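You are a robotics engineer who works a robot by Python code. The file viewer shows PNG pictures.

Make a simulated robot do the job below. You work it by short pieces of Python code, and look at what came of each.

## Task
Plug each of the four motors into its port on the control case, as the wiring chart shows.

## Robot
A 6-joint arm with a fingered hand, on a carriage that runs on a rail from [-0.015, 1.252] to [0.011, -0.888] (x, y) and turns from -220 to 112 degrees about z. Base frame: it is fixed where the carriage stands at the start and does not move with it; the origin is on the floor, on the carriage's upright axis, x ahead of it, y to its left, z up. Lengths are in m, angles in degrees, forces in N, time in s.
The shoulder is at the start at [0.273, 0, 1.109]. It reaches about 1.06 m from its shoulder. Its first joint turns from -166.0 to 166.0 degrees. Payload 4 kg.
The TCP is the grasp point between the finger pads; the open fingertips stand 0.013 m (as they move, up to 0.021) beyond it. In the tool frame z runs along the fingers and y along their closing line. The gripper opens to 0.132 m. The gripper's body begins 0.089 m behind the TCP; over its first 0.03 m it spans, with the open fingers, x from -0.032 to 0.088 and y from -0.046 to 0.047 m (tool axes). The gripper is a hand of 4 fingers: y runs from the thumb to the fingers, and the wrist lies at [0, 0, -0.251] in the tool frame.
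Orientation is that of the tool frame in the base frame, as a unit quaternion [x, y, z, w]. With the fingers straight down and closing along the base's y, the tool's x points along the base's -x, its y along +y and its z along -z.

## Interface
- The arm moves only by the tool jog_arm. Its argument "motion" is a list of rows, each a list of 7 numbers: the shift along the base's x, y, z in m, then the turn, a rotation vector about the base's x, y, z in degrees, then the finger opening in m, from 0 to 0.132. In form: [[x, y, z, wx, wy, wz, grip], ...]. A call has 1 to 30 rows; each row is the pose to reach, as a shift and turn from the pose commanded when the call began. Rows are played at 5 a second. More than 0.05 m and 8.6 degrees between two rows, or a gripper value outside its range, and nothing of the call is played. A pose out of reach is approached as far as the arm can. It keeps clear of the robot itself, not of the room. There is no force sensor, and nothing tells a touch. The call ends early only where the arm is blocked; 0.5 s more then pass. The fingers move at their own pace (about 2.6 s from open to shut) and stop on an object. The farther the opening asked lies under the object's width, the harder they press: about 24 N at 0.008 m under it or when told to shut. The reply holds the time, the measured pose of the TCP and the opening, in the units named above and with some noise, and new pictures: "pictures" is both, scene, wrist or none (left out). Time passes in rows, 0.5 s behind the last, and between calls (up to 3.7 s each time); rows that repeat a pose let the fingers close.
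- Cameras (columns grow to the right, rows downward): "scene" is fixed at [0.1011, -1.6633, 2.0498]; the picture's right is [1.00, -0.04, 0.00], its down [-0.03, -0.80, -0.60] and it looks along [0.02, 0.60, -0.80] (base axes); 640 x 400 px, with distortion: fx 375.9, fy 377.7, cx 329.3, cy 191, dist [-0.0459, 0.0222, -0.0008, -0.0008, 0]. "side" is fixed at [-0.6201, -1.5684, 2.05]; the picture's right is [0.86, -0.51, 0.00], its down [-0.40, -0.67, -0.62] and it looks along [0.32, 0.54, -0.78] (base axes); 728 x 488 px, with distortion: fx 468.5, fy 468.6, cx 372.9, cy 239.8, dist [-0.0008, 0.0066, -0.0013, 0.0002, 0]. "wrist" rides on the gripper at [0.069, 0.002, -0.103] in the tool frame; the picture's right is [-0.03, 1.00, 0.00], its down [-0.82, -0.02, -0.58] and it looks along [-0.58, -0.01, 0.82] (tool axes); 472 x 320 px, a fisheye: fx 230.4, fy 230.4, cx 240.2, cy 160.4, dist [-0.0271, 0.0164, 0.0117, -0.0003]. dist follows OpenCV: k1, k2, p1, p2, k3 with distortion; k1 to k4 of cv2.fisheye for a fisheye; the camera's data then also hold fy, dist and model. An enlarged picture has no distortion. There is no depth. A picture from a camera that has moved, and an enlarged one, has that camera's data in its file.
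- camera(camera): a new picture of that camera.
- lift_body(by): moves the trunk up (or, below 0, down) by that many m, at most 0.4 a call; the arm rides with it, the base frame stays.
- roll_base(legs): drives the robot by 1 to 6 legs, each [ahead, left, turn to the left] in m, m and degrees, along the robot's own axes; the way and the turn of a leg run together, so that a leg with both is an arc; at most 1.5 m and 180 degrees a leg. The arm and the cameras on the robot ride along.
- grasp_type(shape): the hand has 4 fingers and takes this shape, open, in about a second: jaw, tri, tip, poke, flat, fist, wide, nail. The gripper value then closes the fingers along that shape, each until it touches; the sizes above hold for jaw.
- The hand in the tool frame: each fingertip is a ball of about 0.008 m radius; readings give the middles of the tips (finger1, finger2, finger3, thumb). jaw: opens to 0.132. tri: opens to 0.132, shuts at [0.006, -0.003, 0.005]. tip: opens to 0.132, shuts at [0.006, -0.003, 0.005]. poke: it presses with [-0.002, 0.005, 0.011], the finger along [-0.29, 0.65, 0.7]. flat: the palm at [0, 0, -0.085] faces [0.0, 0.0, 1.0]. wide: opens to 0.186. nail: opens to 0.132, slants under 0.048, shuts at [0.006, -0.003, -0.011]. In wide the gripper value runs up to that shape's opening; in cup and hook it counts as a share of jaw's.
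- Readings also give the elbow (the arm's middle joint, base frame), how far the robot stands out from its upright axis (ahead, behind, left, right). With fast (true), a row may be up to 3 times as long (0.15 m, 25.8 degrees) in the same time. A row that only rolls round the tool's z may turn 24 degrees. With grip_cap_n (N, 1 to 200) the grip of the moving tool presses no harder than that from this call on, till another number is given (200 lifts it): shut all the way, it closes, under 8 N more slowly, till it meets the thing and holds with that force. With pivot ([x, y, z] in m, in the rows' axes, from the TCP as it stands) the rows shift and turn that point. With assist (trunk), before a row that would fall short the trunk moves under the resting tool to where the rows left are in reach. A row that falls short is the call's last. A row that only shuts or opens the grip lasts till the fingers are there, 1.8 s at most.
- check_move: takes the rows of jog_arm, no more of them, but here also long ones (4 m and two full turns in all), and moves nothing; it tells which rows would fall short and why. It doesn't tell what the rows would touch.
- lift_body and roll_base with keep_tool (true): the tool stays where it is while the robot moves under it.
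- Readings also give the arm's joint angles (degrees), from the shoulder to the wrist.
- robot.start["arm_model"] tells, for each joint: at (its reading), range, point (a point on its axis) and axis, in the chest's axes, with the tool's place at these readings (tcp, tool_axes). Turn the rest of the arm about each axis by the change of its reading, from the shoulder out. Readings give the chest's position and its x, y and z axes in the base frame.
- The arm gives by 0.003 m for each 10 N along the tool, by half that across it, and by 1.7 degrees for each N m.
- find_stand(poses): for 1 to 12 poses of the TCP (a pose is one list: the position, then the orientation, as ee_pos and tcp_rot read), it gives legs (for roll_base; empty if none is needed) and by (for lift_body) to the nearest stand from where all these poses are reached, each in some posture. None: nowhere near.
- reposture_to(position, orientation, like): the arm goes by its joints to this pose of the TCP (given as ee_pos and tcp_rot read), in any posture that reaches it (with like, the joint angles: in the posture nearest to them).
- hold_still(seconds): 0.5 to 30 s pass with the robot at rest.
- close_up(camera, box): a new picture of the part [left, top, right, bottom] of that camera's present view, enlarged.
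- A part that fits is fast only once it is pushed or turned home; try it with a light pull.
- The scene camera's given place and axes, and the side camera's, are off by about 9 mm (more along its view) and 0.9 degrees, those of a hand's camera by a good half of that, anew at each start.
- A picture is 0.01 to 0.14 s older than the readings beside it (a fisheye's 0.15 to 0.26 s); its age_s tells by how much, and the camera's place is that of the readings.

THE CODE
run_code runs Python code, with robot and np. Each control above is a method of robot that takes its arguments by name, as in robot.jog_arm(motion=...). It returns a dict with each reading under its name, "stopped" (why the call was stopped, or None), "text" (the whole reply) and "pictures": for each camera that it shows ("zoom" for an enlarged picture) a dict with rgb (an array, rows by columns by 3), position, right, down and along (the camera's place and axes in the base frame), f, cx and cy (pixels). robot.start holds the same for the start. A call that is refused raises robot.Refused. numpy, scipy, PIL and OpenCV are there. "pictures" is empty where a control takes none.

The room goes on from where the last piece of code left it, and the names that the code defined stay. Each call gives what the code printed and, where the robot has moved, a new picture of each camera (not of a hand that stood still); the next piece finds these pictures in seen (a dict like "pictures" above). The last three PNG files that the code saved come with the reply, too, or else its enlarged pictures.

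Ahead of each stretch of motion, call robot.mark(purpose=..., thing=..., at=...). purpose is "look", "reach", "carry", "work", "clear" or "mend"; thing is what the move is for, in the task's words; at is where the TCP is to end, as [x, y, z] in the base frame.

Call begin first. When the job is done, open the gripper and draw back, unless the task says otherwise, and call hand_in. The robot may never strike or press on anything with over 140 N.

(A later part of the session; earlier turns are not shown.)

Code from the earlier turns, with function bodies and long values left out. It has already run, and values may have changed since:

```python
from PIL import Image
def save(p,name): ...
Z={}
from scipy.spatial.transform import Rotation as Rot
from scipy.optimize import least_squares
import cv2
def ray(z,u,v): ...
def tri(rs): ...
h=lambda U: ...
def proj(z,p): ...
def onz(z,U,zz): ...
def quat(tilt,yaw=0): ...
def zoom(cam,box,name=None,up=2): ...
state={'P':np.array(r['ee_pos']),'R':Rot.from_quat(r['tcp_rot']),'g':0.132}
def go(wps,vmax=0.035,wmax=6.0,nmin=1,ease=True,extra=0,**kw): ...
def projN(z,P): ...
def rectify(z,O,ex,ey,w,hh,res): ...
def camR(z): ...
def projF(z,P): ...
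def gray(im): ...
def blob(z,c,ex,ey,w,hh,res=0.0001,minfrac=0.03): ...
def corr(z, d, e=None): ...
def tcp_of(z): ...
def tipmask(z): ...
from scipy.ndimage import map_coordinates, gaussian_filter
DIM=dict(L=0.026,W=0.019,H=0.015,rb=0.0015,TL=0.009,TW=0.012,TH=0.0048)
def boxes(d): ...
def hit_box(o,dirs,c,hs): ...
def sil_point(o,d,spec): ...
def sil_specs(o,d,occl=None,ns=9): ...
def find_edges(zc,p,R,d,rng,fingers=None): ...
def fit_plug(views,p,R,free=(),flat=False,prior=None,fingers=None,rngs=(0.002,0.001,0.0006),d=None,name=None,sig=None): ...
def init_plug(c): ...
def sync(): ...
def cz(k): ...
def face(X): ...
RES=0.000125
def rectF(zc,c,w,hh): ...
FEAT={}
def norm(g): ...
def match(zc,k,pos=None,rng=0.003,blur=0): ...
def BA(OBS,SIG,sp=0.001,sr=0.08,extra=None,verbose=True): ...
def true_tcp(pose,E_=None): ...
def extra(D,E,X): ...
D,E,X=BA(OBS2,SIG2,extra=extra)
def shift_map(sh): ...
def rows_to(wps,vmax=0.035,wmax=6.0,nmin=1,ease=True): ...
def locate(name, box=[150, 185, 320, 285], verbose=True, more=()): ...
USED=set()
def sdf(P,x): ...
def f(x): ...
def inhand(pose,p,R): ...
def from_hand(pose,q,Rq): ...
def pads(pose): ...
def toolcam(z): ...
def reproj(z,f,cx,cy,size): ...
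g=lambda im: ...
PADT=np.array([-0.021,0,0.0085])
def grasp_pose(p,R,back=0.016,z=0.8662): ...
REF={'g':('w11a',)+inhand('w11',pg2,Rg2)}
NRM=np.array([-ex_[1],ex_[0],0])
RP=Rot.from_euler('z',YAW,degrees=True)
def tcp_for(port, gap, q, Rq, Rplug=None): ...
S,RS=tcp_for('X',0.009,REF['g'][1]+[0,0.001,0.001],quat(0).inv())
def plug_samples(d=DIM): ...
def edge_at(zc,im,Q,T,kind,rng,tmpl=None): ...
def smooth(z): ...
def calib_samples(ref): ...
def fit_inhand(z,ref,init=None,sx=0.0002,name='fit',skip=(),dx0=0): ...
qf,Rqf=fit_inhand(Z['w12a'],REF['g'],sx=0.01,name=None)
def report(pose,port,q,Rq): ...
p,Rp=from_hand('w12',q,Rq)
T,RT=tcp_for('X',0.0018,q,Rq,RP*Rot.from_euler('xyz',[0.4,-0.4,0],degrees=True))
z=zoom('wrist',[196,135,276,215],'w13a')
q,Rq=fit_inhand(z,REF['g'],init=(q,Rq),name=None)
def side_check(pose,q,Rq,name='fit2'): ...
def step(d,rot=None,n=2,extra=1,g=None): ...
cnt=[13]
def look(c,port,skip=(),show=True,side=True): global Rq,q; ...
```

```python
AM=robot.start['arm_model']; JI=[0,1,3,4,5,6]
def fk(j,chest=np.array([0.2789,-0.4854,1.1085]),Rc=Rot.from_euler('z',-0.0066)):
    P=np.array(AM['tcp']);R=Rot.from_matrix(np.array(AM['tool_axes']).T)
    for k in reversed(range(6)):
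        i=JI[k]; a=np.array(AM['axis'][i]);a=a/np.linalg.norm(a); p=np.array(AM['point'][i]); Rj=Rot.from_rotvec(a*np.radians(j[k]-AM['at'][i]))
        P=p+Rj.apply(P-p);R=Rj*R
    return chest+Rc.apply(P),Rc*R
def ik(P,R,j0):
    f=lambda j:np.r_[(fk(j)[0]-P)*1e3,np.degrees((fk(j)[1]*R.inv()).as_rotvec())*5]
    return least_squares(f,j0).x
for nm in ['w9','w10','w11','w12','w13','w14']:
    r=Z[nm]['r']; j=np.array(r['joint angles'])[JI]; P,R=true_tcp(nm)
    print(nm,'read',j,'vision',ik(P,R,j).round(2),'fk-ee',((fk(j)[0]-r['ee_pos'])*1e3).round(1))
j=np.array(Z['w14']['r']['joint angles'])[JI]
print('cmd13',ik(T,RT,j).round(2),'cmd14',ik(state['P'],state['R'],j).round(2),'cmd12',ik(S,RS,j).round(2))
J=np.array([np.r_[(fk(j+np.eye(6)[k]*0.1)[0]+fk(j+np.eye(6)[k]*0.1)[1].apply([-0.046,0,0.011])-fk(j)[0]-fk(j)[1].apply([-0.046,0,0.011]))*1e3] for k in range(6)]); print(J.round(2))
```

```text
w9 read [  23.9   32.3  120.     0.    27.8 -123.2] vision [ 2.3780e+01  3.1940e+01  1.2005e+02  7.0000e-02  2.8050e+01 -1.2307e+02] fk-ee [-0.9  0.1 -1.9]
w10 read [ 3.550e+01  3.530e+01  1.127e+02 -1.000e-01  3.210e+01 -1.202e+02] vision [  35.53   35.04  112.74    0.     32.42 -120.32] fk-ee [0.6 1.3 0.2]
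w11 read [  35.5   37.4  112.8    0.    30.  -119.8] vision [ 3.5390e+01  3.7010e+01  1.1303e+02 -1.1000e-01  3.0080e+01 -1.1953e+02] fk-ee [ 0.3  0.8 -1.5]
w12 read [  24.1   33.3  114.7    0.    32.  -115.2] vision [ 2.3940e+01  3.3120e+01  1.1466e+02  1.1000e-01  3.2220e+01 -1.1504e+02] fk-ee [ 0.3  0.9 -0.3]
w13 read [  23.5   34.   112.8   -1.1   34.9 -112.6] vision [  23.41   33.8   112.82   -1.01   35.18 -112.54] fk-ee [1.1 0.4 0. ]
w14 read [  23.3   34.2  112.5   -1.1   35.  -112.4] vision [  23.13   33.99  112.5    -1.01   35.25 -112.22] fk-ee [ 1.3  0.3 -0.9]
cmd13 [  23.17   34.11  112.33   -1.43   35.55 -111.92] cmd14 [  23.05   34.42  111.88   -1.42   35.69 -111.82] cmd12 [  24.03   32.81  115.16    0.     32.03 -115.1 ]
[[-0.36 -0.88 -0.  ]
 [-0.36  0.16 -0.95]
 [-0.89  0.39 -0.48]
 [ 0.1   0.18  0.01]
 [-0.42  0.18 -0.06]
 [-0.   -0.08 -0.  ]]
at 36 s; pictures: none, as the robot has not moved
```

```python
r=step([0.0,-1.5,-0.8],n=1,extra=1)
print(r['joint angles'])
look('g','X')
j=np.array(r['joint angles'])[JI]; print(ik(*true_tcp('w%d'%cnt[0]),j).round(2).tolist(),ik(state['P'],state['R'],j).round(2).tolist())
```

```text
rows 2 stopped None t 36.6 pos [0.7385, -0.6922, 0.8927] err mm [-3.3 -0.8 -0.4] roterr [ 0.1  -0.31  0.09] grip 0.009
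 tips [[0.018, 0.012, 0.0047], [-0.0179, 0.0143, 0.0066], [-0.0173, -0.0143, 0.0064], [0.0192, -0.0128, 0.0046]] chest [0.2789, -0.4854, 1.1084]
[23.5, 34.4, 0.0, 112.4, -1.1, 34.9, -112.6]
w15 feats ['Xtl', 'Xtr', 'Xbl', 'Xbr'] rms 0.26 E [ 0.93  0.5  -0.2 ] [-0.   -0.01  0.01] sd [0.69 0.26 0.56] 
  tcp [ 0.7395 -0.6909  0.894 ] minus commanded [-2.31  0.49  0.93] [ 0.12 -0.28 -0.01]
inhand q [-37.05   0.43  11.29] rpy [ 0.31 -2.42  1.14] pinch shift [0.38 0.7  0.42] sd [0.14 0.03 0.14] [0.32 0.12 0.07] {'tipf': (9, 0.17), 'tips': (10, 1.49), 'front': (9, 0.18), 'sidef': (9, 1.67), 'sider': (8, 1.74), 'rearb': (6, 0.58), 'necks': (12, 0.45), 'neckb': (8, 0.45)}
tip vs port (ahead,left,up) mm [-1.48 -1.12 -0.2 ] plug rpy vs port [ 0.49 -0.56 -0.  ]
side camera: shift along the hand camera ray, mm [(0, 0.42), (0, 0.33), (0, 0.26), (0, 0.35), (0, 0.34), (1, -0.94), (1, -0.59), (1, -0.71), (1, -0.8)]
[23.36, 34.18, 112.36, -1.06, 35.23, -112.42] [23.2, 34.56, 111.77, -1.43, 35.65, -111.96]
at 37 s; pictures: scene, wrist, side, w15a.png
```

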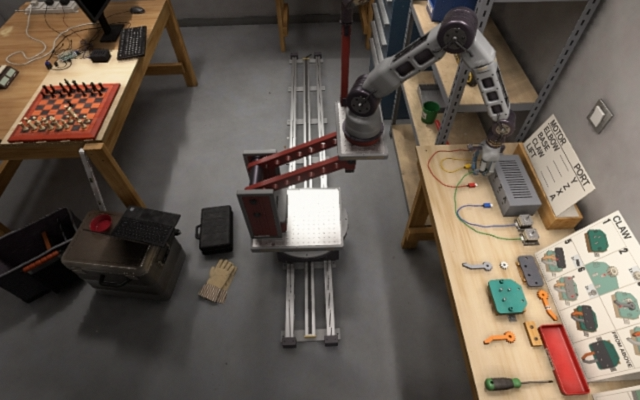

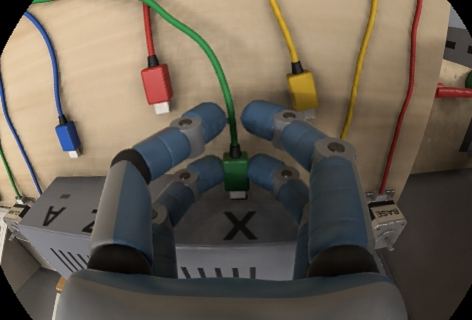

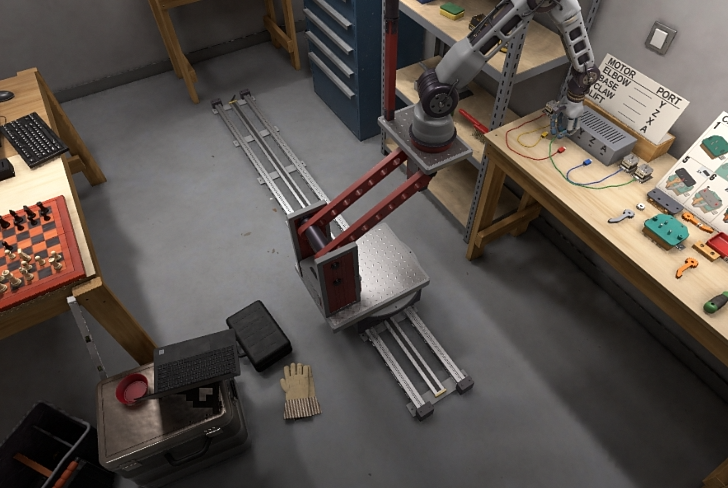

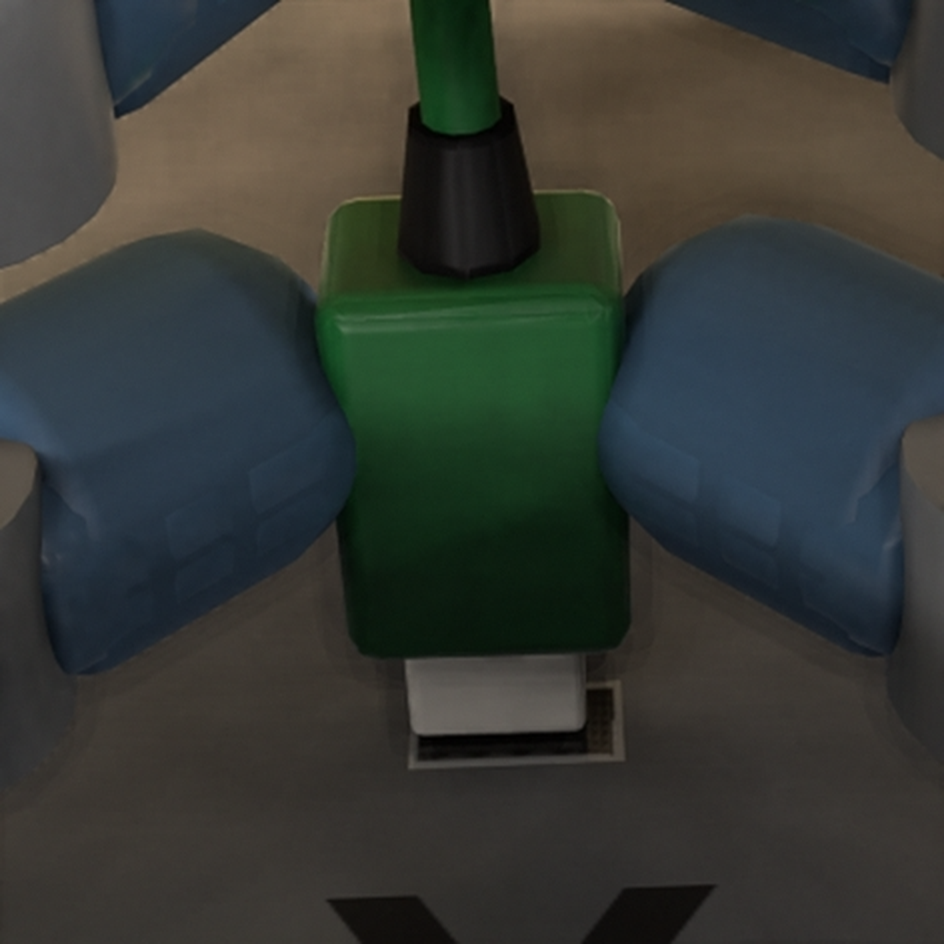

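```python
r=step([4.0,0.35,0.05],n=3,extra=1)
print(r['joint angles'])
look('g','X',skip=('tipf',))
j=np.array(r['joint angles'])[JI]; print(ik(*true_tcp('w%d'%cnt[0]),j).round(2).tolist(),ik(state['P'],state['R'],j).round(2).tolist())
```

```text
rows 4 stopped None t 37.9 pos [0.7416, -0.6925, 0.8927] err mm [-4.2 -1.5 -0.4] roterr [ 0.1  -0.31  0.09] grip 0.009
 tips [[0.018, 0.012, 0.0047], [-0.0179, 0.0143, 0.0066], [-0.0175, -0.0134, 0.0062], [0.0192, -0.0128, 0.0046]] chest [0.2788, -0.4854, 1.1085]
[23.3, 34.7, 0.0, 111.8, -1.1, 35.3, -112.4]
w16 feats ['Xtl', 'Xtr', 'Xbl'] rms 0.12 E [ 0.35  0.3  -0.17] [ 0. -0.  0.] sd [0.72 0.26 0.59] 
  tcp [ 0.7431 -0.6906  0.8936] minus commanded [-2.75  0.38  0.43] [ 0.13 -0.3   0.05]
inhand q [-35.11   0.71   9.97] rpy [0.41 1.65 1.1 ] pinch shift [ 2.11  0.99 -2.07] sd [0.16 0.02 0.16] [0.4  0.2  0.04] {'tips': (10, 1.12), 'front': (9, 0.26), 'sidef': (10, 1.53), 'sider': (6, 1.95), 'rearb': (6, 0.38), 'necks': (12, 0.57), 'neckb': (8, 1.58)}
tip vs port (ahead,left,up) mm [ 0.17 -0.52  0.11] plug rpy vs port [0.59 3.49 0.02]
side camera: shift along the hand camera ray, mm [(0, 2.39), (0, 2.15), (0, 2.03), (1, 0.81), (1, 1.55), (1, 1.41), (1, 1.39)]
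[23.18, 34.49, 111.79, -1.02, 35.47, -112.33] [22.98, 34.86, 111.12, -1.4, 36.01, -111.77]
at 38 s; pictures: scene, wrist, side, w16a.png
```

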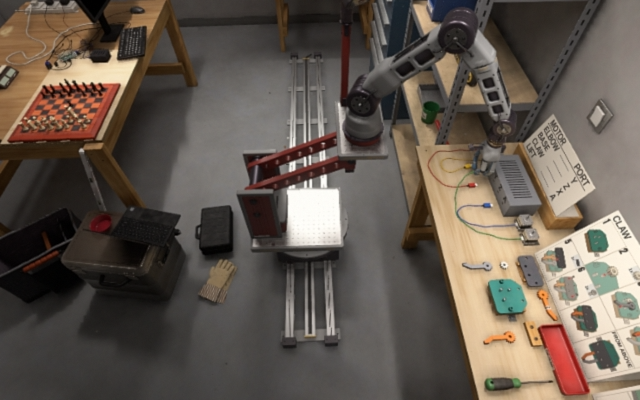

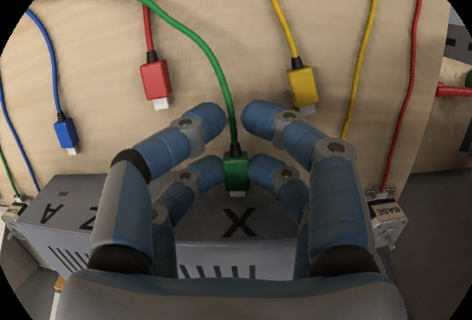

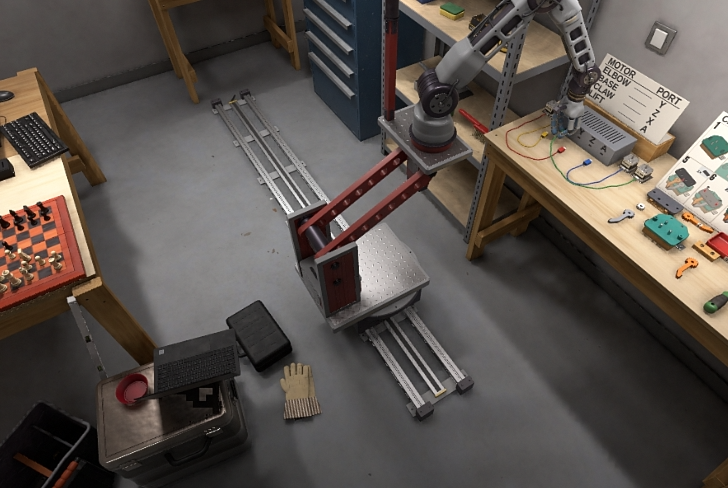

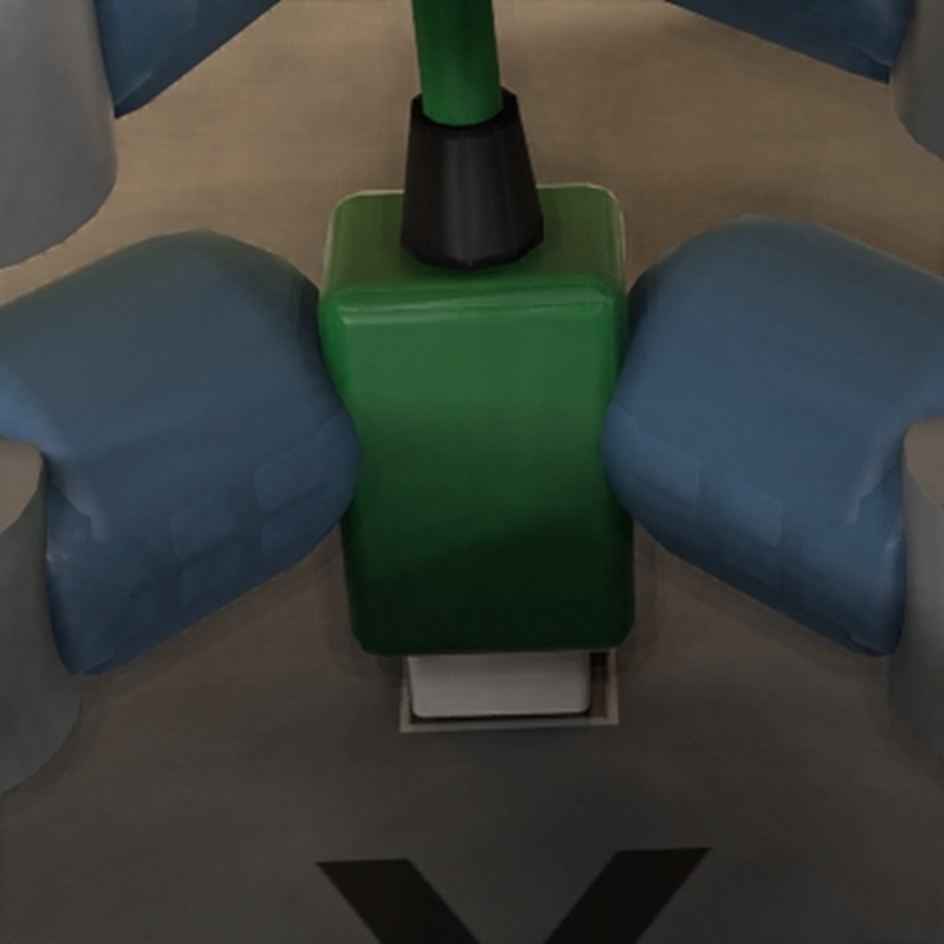

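```python
def crop(k,box,sc):
    im=Z[k]['rgb'][box[1]:box[3],box[0]:box[2]]; im=(255*(im/255.)**0.6).astype(np.uint8)
    return cv2.resize(im,None,fx=sc,fy=sc,interpolation=cv2.INTER_CUBIC)
Image.fromarray(np.vstack([crop('w15a',[160,300,340,400],7),crop('w16a',[160,300,340,400],7)])).save('cmp.png')
q15,Rq15=fit_inhand(Z['w15a'],REF['g'],name=None)
q,Rq=fit_inhand(Z['w16a'],REF['g'],init=(q15,Rq15),skip=('tipf','sidef','sider'),name='fit',sx=0.0001,dx0=0.0007)
report('w16','X',q,Rq); side_check('w16',q,Rq)
```

```text
inhand q [-37.05   0.43  11.29] rpy [ 0.31 -2.42  1.14] pinch shift [0.38 0.7  0.42] sd [0.14 0.03 0.14] [0.32 0.12 0.07] {'tipf': (9, 0.17), 'tips': (10, 1.49), 'front': (9, 0.18), 'sidef': (9, 1.67), 'sider': (8, 1.74), 'rearb': (6, 0.58), 'necks': (12, 0.45), 'neckb': (8, 0.45)}
inhand q [-35.4    0.69  10.24] rpy [-0.09  1.21  1.09] pinch shift [ 1.85  1.   -1.67] sd [0.18 0.03 0.17] [0.4  0.31 0.05] {'tips': (9, 1.21), 'front': (9, 0.18), 'rearb': (6, 0.28), 'necks': (12, 0.54), 'neckb': (5, 0.84)}
tip vs port (ahead,left,up) mm [ 0.45 -0.55 -0.1 ] plug rpy vs port [0.09 3.05 0.01]
side camera: shift along the hand camera ray, mm [(0, 1.99), (0, 1.88), (0, 1.77), (0, 1.59), (1, 0.39), (1, 1.07), (1, 0.79), (1, 0.84)]
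at 38 s; pictures: cmp.png, fit.png
```

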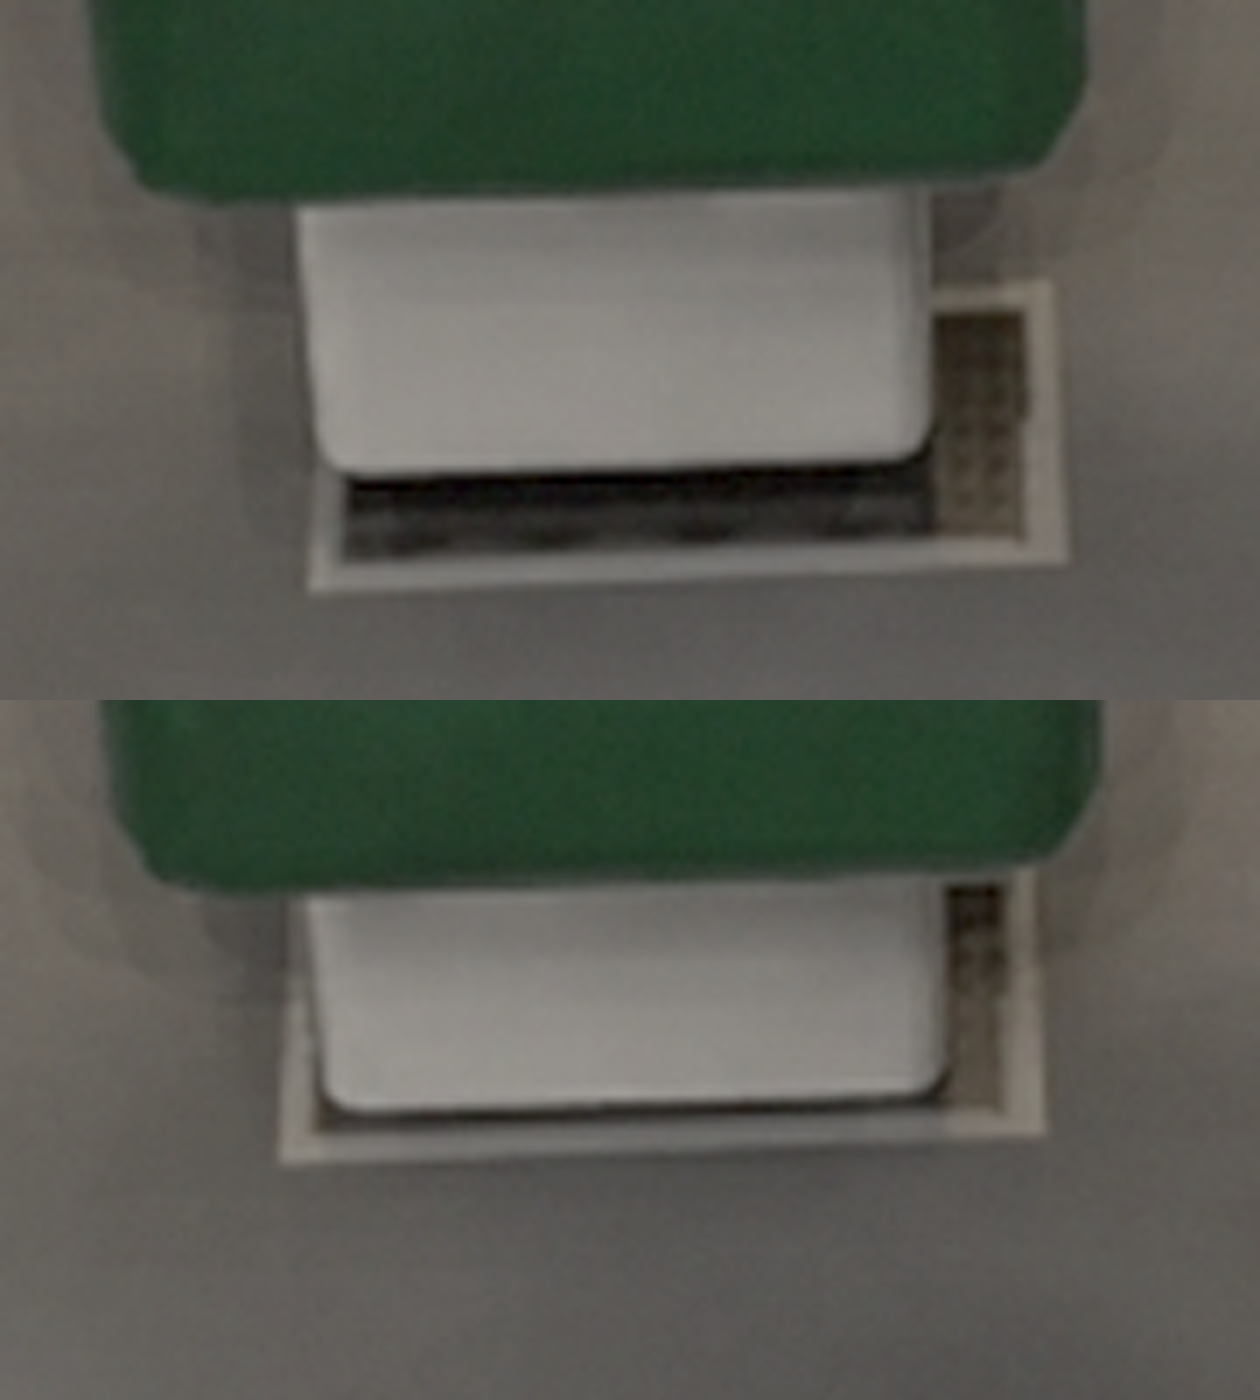

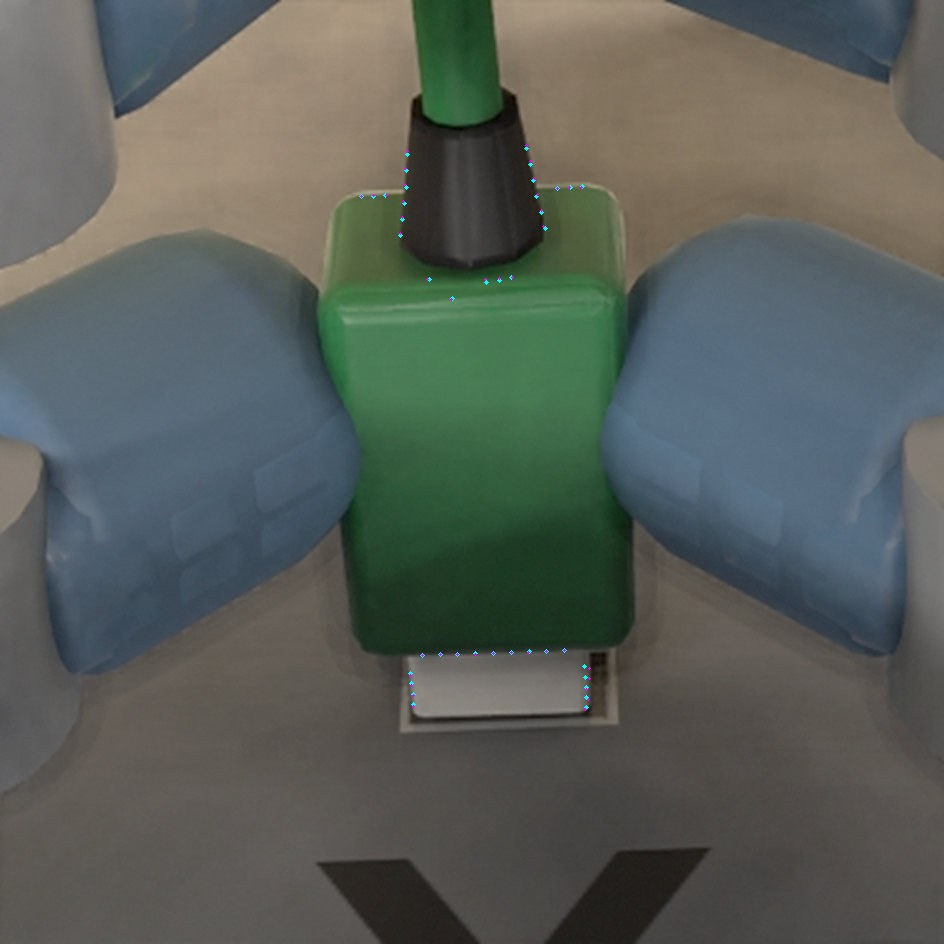

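```python
_ps=plug_samples
def plug_samples(d=DIM):
    S=[s for s in _ps(d) if s[3] not in('neckb','sidef','sider')]
    for a in np.radians([-50,-38,-26,-14,14,26,38,50]): S.append((np.array([-d['L'],0.0036*np.sin(a),0.0031*np.cos(a)]),np.array([0,np.cos(a),-np.sin(a)]),'lum','neckb'))
    return S
q,Rq=fit_inhand(Z['w16a'],REF['g'],init=(q15+[0.0003,0.0003,0],Rq15),skip=('tipf',),name=None,sx=0.0002,dx0=0.0007)
report('w16','X',q,Rq); side_check('w16',q,Rq)
r=step([8.5,0.4,0.0],n=5,extra=1)
print(r['joint angles'])
look('g','X',skip=('tipf','tips','front'))
zoom('scene',[475,155,505,180],'c17')
```

```text
inhand q [-36.62   0.74  10.96] rpy [ 0.23 -3.56  1.43] pinch shift [0.85 0.93 0.41] sd [0.14 0.05 0.14] [0.51 0.18 0.12] {'tips': (8, 1.2), 'front': (9, 0.19), 'rearb': (6, 0.52), 'necks': (12, 0.43), 'neckb': (8, 0.13)}
tip vs port (ahead,left,up) mm [ 1.66 -0.47 -0.1 ] plug rpy vs port [ 0.42 -1.72  0.33]
side camera: shift along the hand camera ray, mm [(0, 0.36), (0, 0.25), (0, 0.35), (0, 0.38), (0, 0.37), (1, -0.88), (1, -0.14), (1, 0.08), (1, -0.33)]
rows 6 stopped None t 39.6 pos [0.7491, -0.6912, 0.8919] err mm [-5.2 -0.7 -1.2] roterr [ 0.33 -0.08 -0.03] grip 0.0088
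 tips [[0.018, 0.012, 0.0047], [-0.0176, 0.0135, 0.0046], [-0.0185, -0.0143, 0.0058], [0.0192, -0.0128, 0.0046]] chest [0.2786, -0.4854, 1.1085]
[22.9, 35.4, 0.0, 110.4, -1.1, 36.2, -111.9]
w17 feats ['Xtl', 'Xtr'] rms 0.5 E [-0.78  1.89 -0.57] [0.02 0.01 0.  ] sd [0.9  0.25 0.78] 
  tcp [ 0.7512 -0.6898  0.893 ] minus commanded [-3.18  0.69 -0.13] [ 0.17 -0.08  0.09]
inhand q [-36.26   0.22  10.71] rpy [ 0.36 -4.03  0.6 ] pinch shift [1.24 0.64 0.3 ] sd [0.29 0.2  0.48] [0.94 0.28 0.44] {'rearb': (6, 0.23), 'necks': (12, 0.42), 'neckb': (8, 0.12)}
tip vs port (ahead,left,up) mm [ 9.32 -0.35 -0.51] plug rpy vs port [ 0.57 -1.97 -0.45]
side camera: shift along the hand camera ray, mm [(0, -0.56), (0, -1.28), (0, -1.28), (0, -1.29), (0, -1.44), (1, -2.84), (1, 3.85), (1, 0.72), (1, 0.41)]
at 40 s; pictures: scene, wrist, side, w17a.png, c17.png
```

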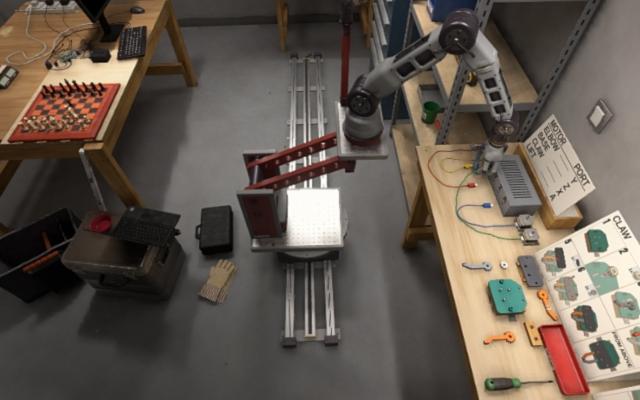

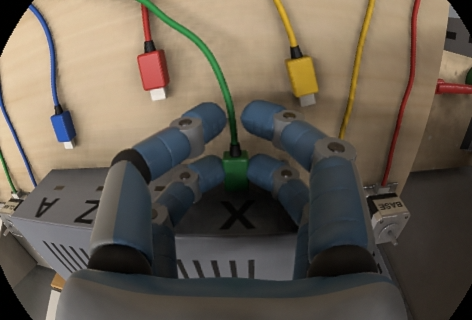

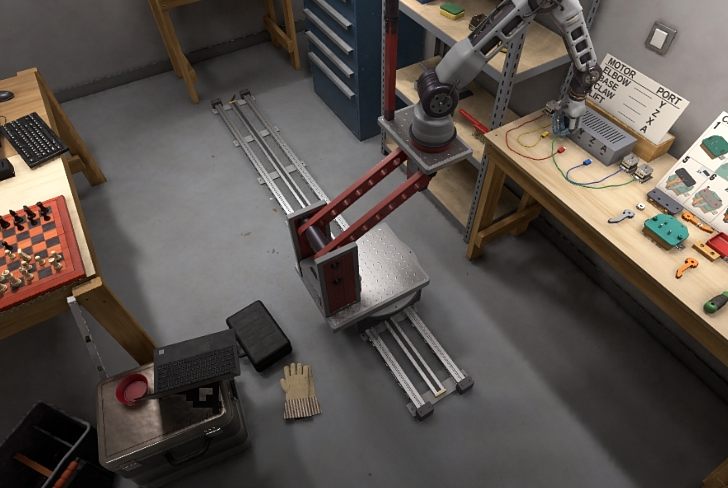

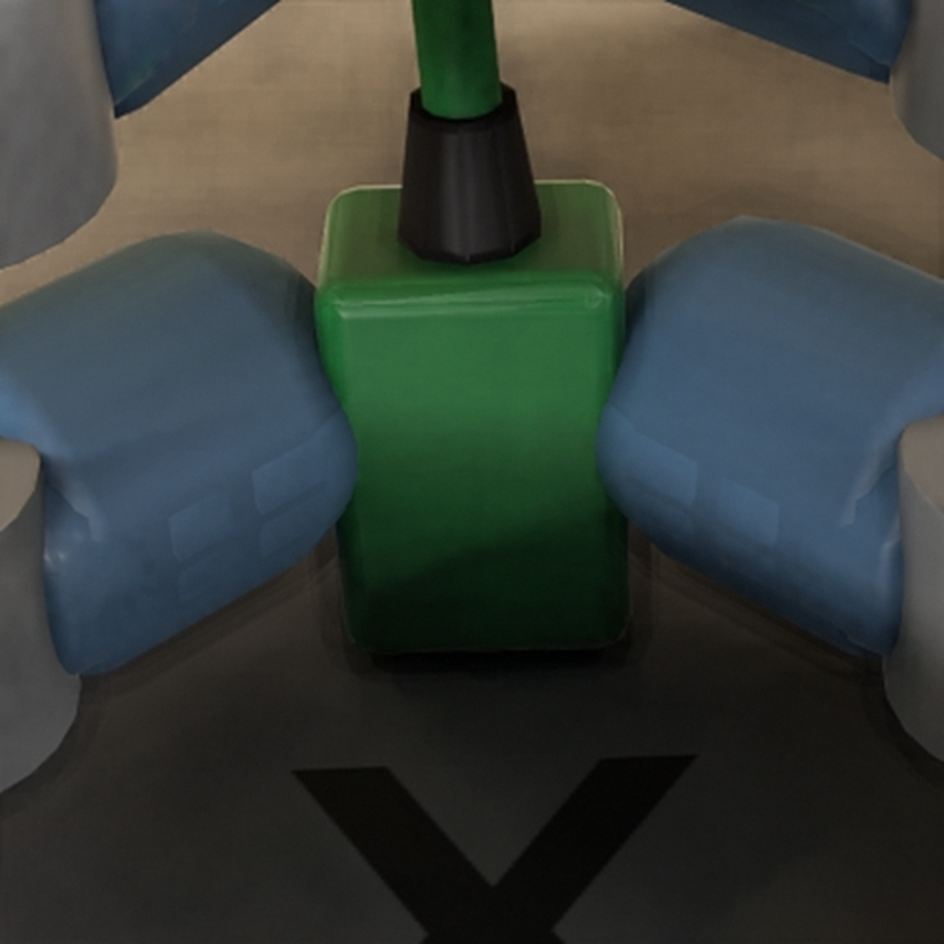

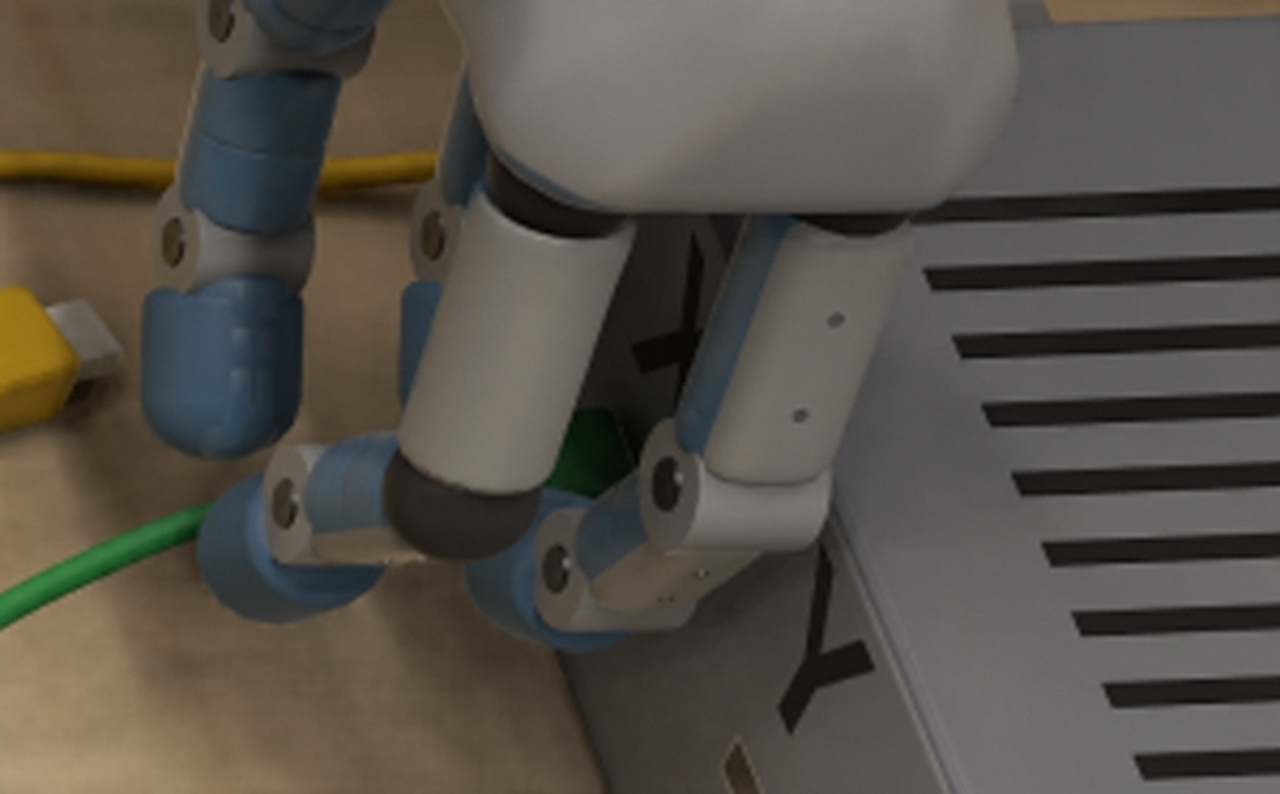

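```python
def seat(k,port,name=None):
    zc=cz(k); im=rectF(zc,X[port]+[0,0,0.005],0.04,0.045).astype(np.float32)
    g=im.sum(-1); n=im.shape[1]
    sat=(im.max(-1)-im.min(-1))
    col=slice(n//2-35,n//2+35); zz=0.005+0.0225-np.arange(im.shape[0])*RES
    prof=gaussian_filter(sat[:,col].mean(1),1.5); d=np.gradient(prof); w=(zz>0)&(zz<0.011); i=np.where(w)[0][np.argmax(d[w])]
    dark=gaussian_filter(np.sort(g[:,n//2-100:n//2+100],axis=1)[:,:25].mean(1),1.2); d2=np.gradient(dark); w=(zz>0.012)&(zz<0.017); j=np.where(w)[0][np.argmax(d2[w])]
    print(k,'body edge seen at %.2f mm, letter foot at %.2f mm, between %.2f'%(zz[i]*1e3,zz[j]*1e3,(zz[j]-zz[i])*1e3))
    return (255*(im/255)**0.5).astype(np.uint8)
a=seat('w17a','X')
r=step([2.2,0,0],n=2,extra=1)
look('g','X',skip=('tipf','tips','front'),show=False,side=False)
b=seat('w18a','X')
Image.fromarray(np.hstack([a,b])).resize((1280,720),Image.BICUBIC).save('cmp.png')
```

```text
w17a body edge seen at 4.25 mm, letter foot at 14.25 mm, between 10.00
rows 3 stopped None t 40.3 pos [0.7501, -0.6912, 0.8921] err mm [-6.4 -0.8 -1. ] roterr [0.21 0.15 0.09] grip 0.0089
 tips [[0.018, 0.012, 0.0047], [-0.0176, 0.0135, 0.0046], [-0.0185, -0.0143, 0.0058], [0.0192, -0.0128, 0.0046]] chest [0.2785, -0.4854, 1.1086]
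w18 feats ['Xtl', 'Xtr', 'Xbr'] rms 0.27 E [ 0.39  0.98 -0.47] [ 0.01 -0.01  0.01] sd [0.7  0.25 0.63] 
  tcp [ 0.7509 -0.6896  0.8943] minus commanded [-5.68  0.81  1.15] [ 0.22  0.12 -0.02]
inhand q [-35.86   0.16  10.76] rpy [ 0.02 -2.78  0.97] pinch shift [ 1.58  0.49 -0.01] sd [0.29 0.21 0.49] [0.92 0.28 0.44] {'rearb': (6, 0.22), 'necks': (12, 0.43), 'neckb': (8, 0.13)}
tip vs port (ahead,left,up) mm [ 8.59 -0.26  0.39] plug rpy vs port [ 0.29 -0.53 -0.19]
w18a body edge seen at 4.50 mm, letter foot at 14.12 mm, between 9.62
at 40 s; pictures: scene, wrist, side, cmp.png
```

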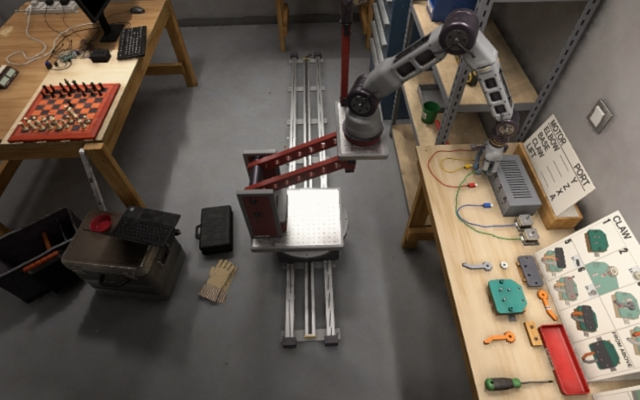

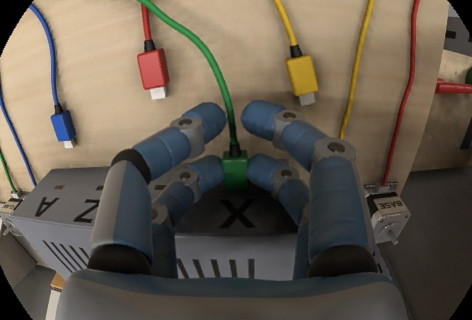

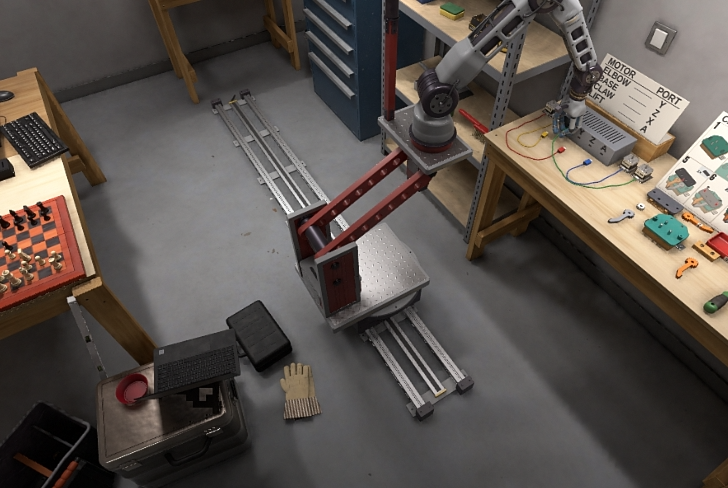

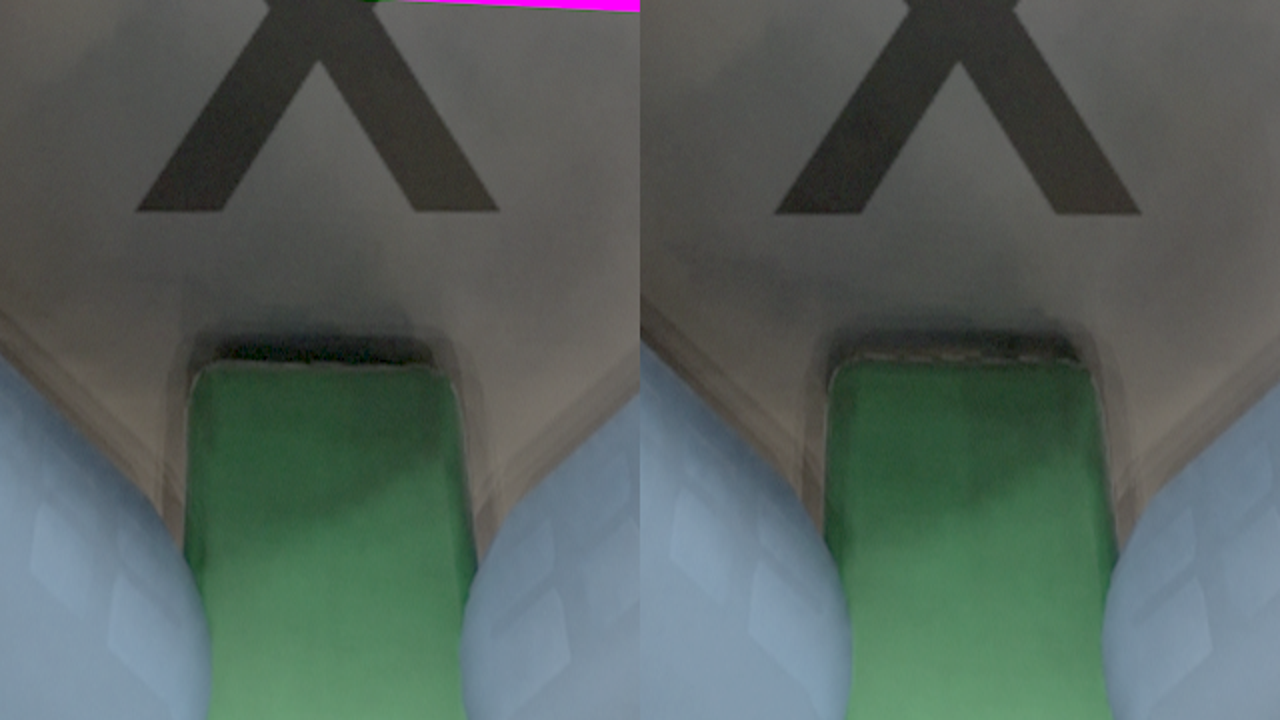

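```python
def pull(unload,dist=2.5,cap=3):
    P0_=state['P'].copy()
    return go([(P0_-NRM*unload*1e-3,state['R'],state['g']),(P0_-NRM*(unload+dist)*1e-3,state['R'],state['g'])],nmin=4,extra=1,grip_cap_n=cap)
r=pull(3.3)
look('g','X',skip=('tipf','tips','front'),side=False)
b=seat('w19a','X')
```

```text
rows 5 stopped None t 41.7 pos [0.7498, -0.6924, 0.8917] err mm [-0.9 -1.9 -1.4] roterr [ 0.1  -0.31  0.09] grip 0.0087
 tips [[0.018, 0.012, 0.0047], [-0.0174, 0.0144, 0.0059], [-0.0179, -0.0132, 0.0053], [0.0192, -0.0128, 0.0046]] chest [0.2788, -0.4853, 1.1085]
w19 feats ['Xtr'] rms 0.43 E [0.24 1.79 0.15] [ 0.01 -0.    0.01] sd [1.17 0.28 1.01] 
  tcp [ 0.7512 -0.6905  0.893 ] minus commanded [ 0.47  0.04 -0.17] [ 0.17 -0.37  0.12]
inhand q [-36.61   0.91  10.71] rpy [ 0.28 -2.61  1.2 ] pinch shift [ 0.83  1.16 -0.12] sd [0.28 0.19 0.47] [0.87 0.28 0.41] {'rearb': (6, 0.18), 'necks': (12, 0.45), 'neckb': (8, 0.15)}
tip vs port (ahead,left,up) mm [ 9.8  -0.25 -0.54] plug rpy vs port [ 0.5  -0.84  0.18]
w19a body edge seen at 4.75 mm, letter foot at 14.38 mm, between 9.62
at 42 s; pictures: scene, wrist, side, w19a.png
```

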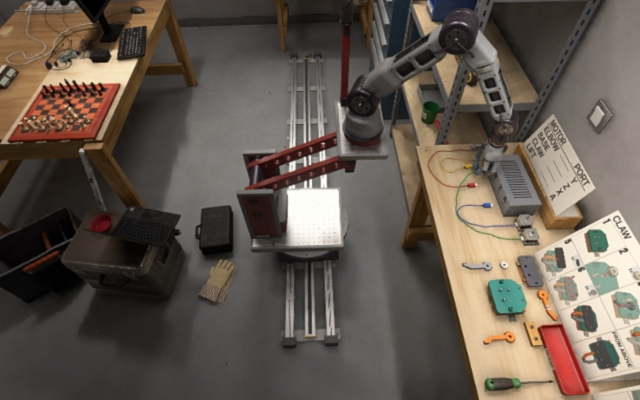

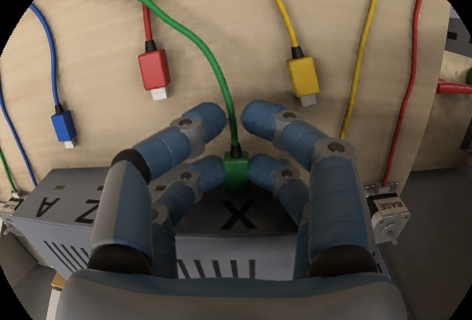

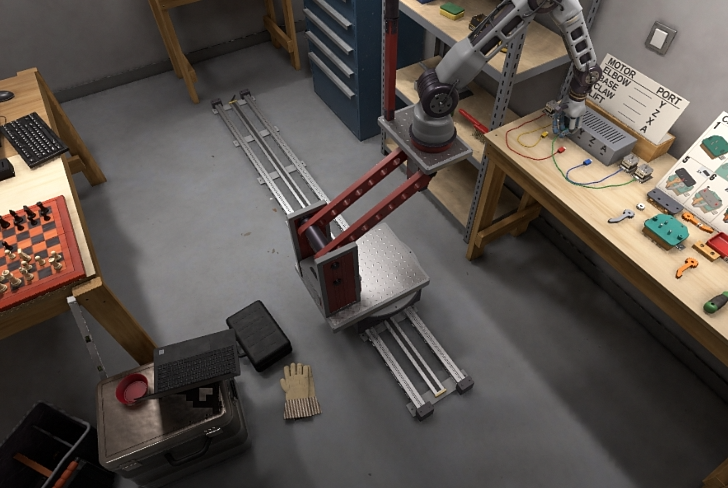

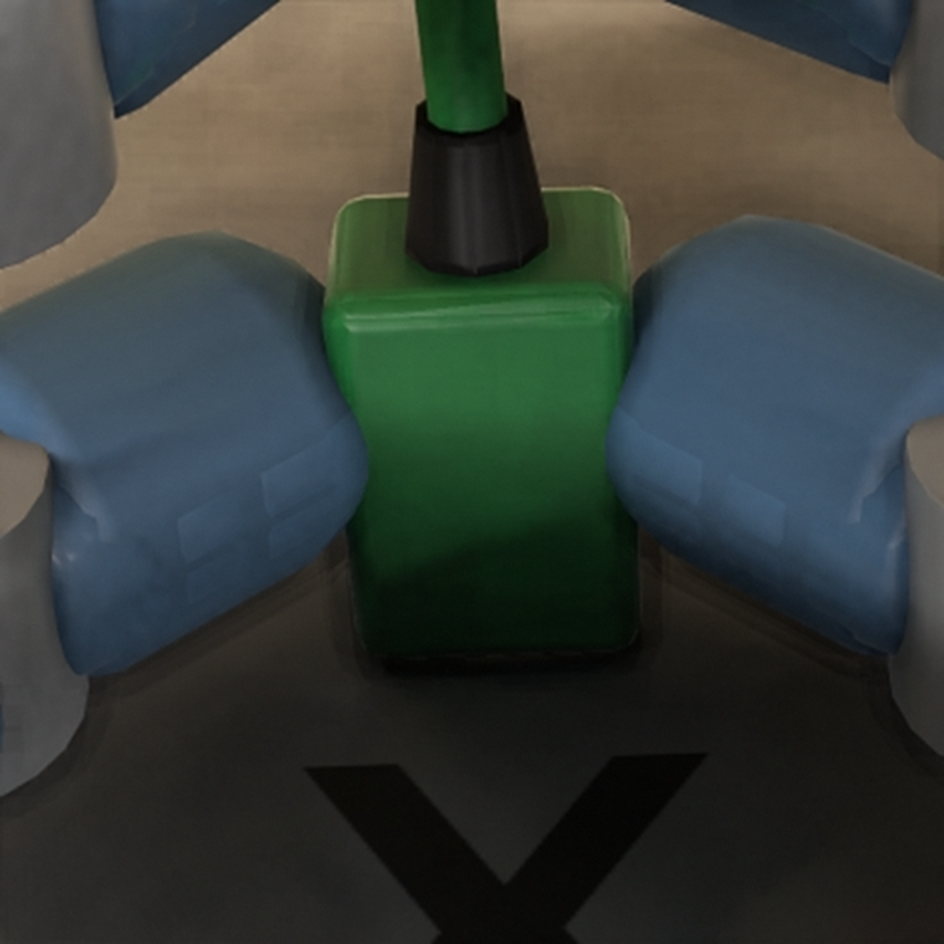

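```python
def locate(name,box=[150,185,320,285],verbose=True,more=(),thr=0.94):
    z=zoom('wrist',box); z['pose']=name; Z[name]=z; z['r']=state['r']; E[name]=np.array([0.0008,0.0008,0,0,0,0.])
    zs=[z]
    for b in more:
        z2=zoom('wrist',b); z2['pose']=name; zs.append(z2)
    for it,rng in enumerate((0.004,0.0012)):
        ms=[]
        for zz in zs:
            for k in FEAT:
                if k in USED: continue
                m=match(cz(zz),k,pos=X[k],rng=rng,blur=2)
                if m and m[1]>thr: ms.append((zz,k,m[0]))
        def f(e):
            res=[(proj(corr(zz,D['wrist'],e),X[k])-u)/(0.00007*zz['f']/0.16) for zz,k,u in ms]
            return np.concatenate(res+[(e[:3]-[0.0008,0.0008,0])/0.001,e[3:]/np.radians(0.1)])
        s=least_squares(f,E[name],x_scale=1e-3,loss='soft_l1'); E[name]=s.x
    sd=np.sqrt(np.diag(np.linalg.inv(s.jac.T@s.jac)))
    P,R=true_tcp(name)
    if verbose: print(name,'feats',[m[1] for m in ms],'rms',np.sqrt((s.fun**2).mean()).round(2),'E',(s.x[:3]*1e3).round(2),np.degrees(s.x[3:]).round(2),'sd',(sd[:3]*1e3).round(2),'\n  tcp',P.round(4),'minus commanded',((P-state['P'])*1e3).round(2),np.degrees((R*state['R'].inv()).as_rotvec()).round(2))
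    return P,R
USED.add('X')
r=step([-1.5,0,0],n=2,extra=1)
look('g','X',skip=('tipf','tips','front'),side=False)
b=seat('w20a','X')
```

```text
rows 3 stopped None t 42.8 pos [0.7489, -0.692, 0.8916] err mm [-0.3 -1.5 -1.5] roterr [ 0.1  -0.54  0.32] grip 0.0087
 tips [[0.018, 0.012, 0.0047], [-0.0174, 0.0144, 0.0059], [-0.0179, -0.0132, 0.0053], [0.0192, -0.0128, 0.0046]] chest [0.279, -0.4852, 1.1084]
w20 feats ['Xtl', 'Xtr', 'Xbl'] rms 0.45 E [ 0.68  1.69 -0.03] [ 0.03  0.01 -0.  ] sd [0.45 0.25 0.39] 
  tcp [ 0.7497 -0.6906  0.8935] minus commanded [ 0.5  -0.11  0.33] [ 0.12 -0.53  0.12]
inhand q [-37.05   1.07  10.56] rpy [ 0.06 -3.13  1.47] pinch shift [ 0.41  1.25 -0.11] sd [0.27 0.22 0.46] [0.93 0.28 0.46] {'rearb': (6, 0.17), 'necks': (12, 0.47), 'neckb': (8, 0.14)}
tip vs port (ahead,left,up) mm [ 8.8  -0.21  0.29] plug rpy vs port [ 0.23 -1.52  0.45]
w20a body edge seen at 4.50 mm, letter foot at 14.12 mm, between 9.62
at 43 s; pictures: scene, wrist, side, w20a.png
```

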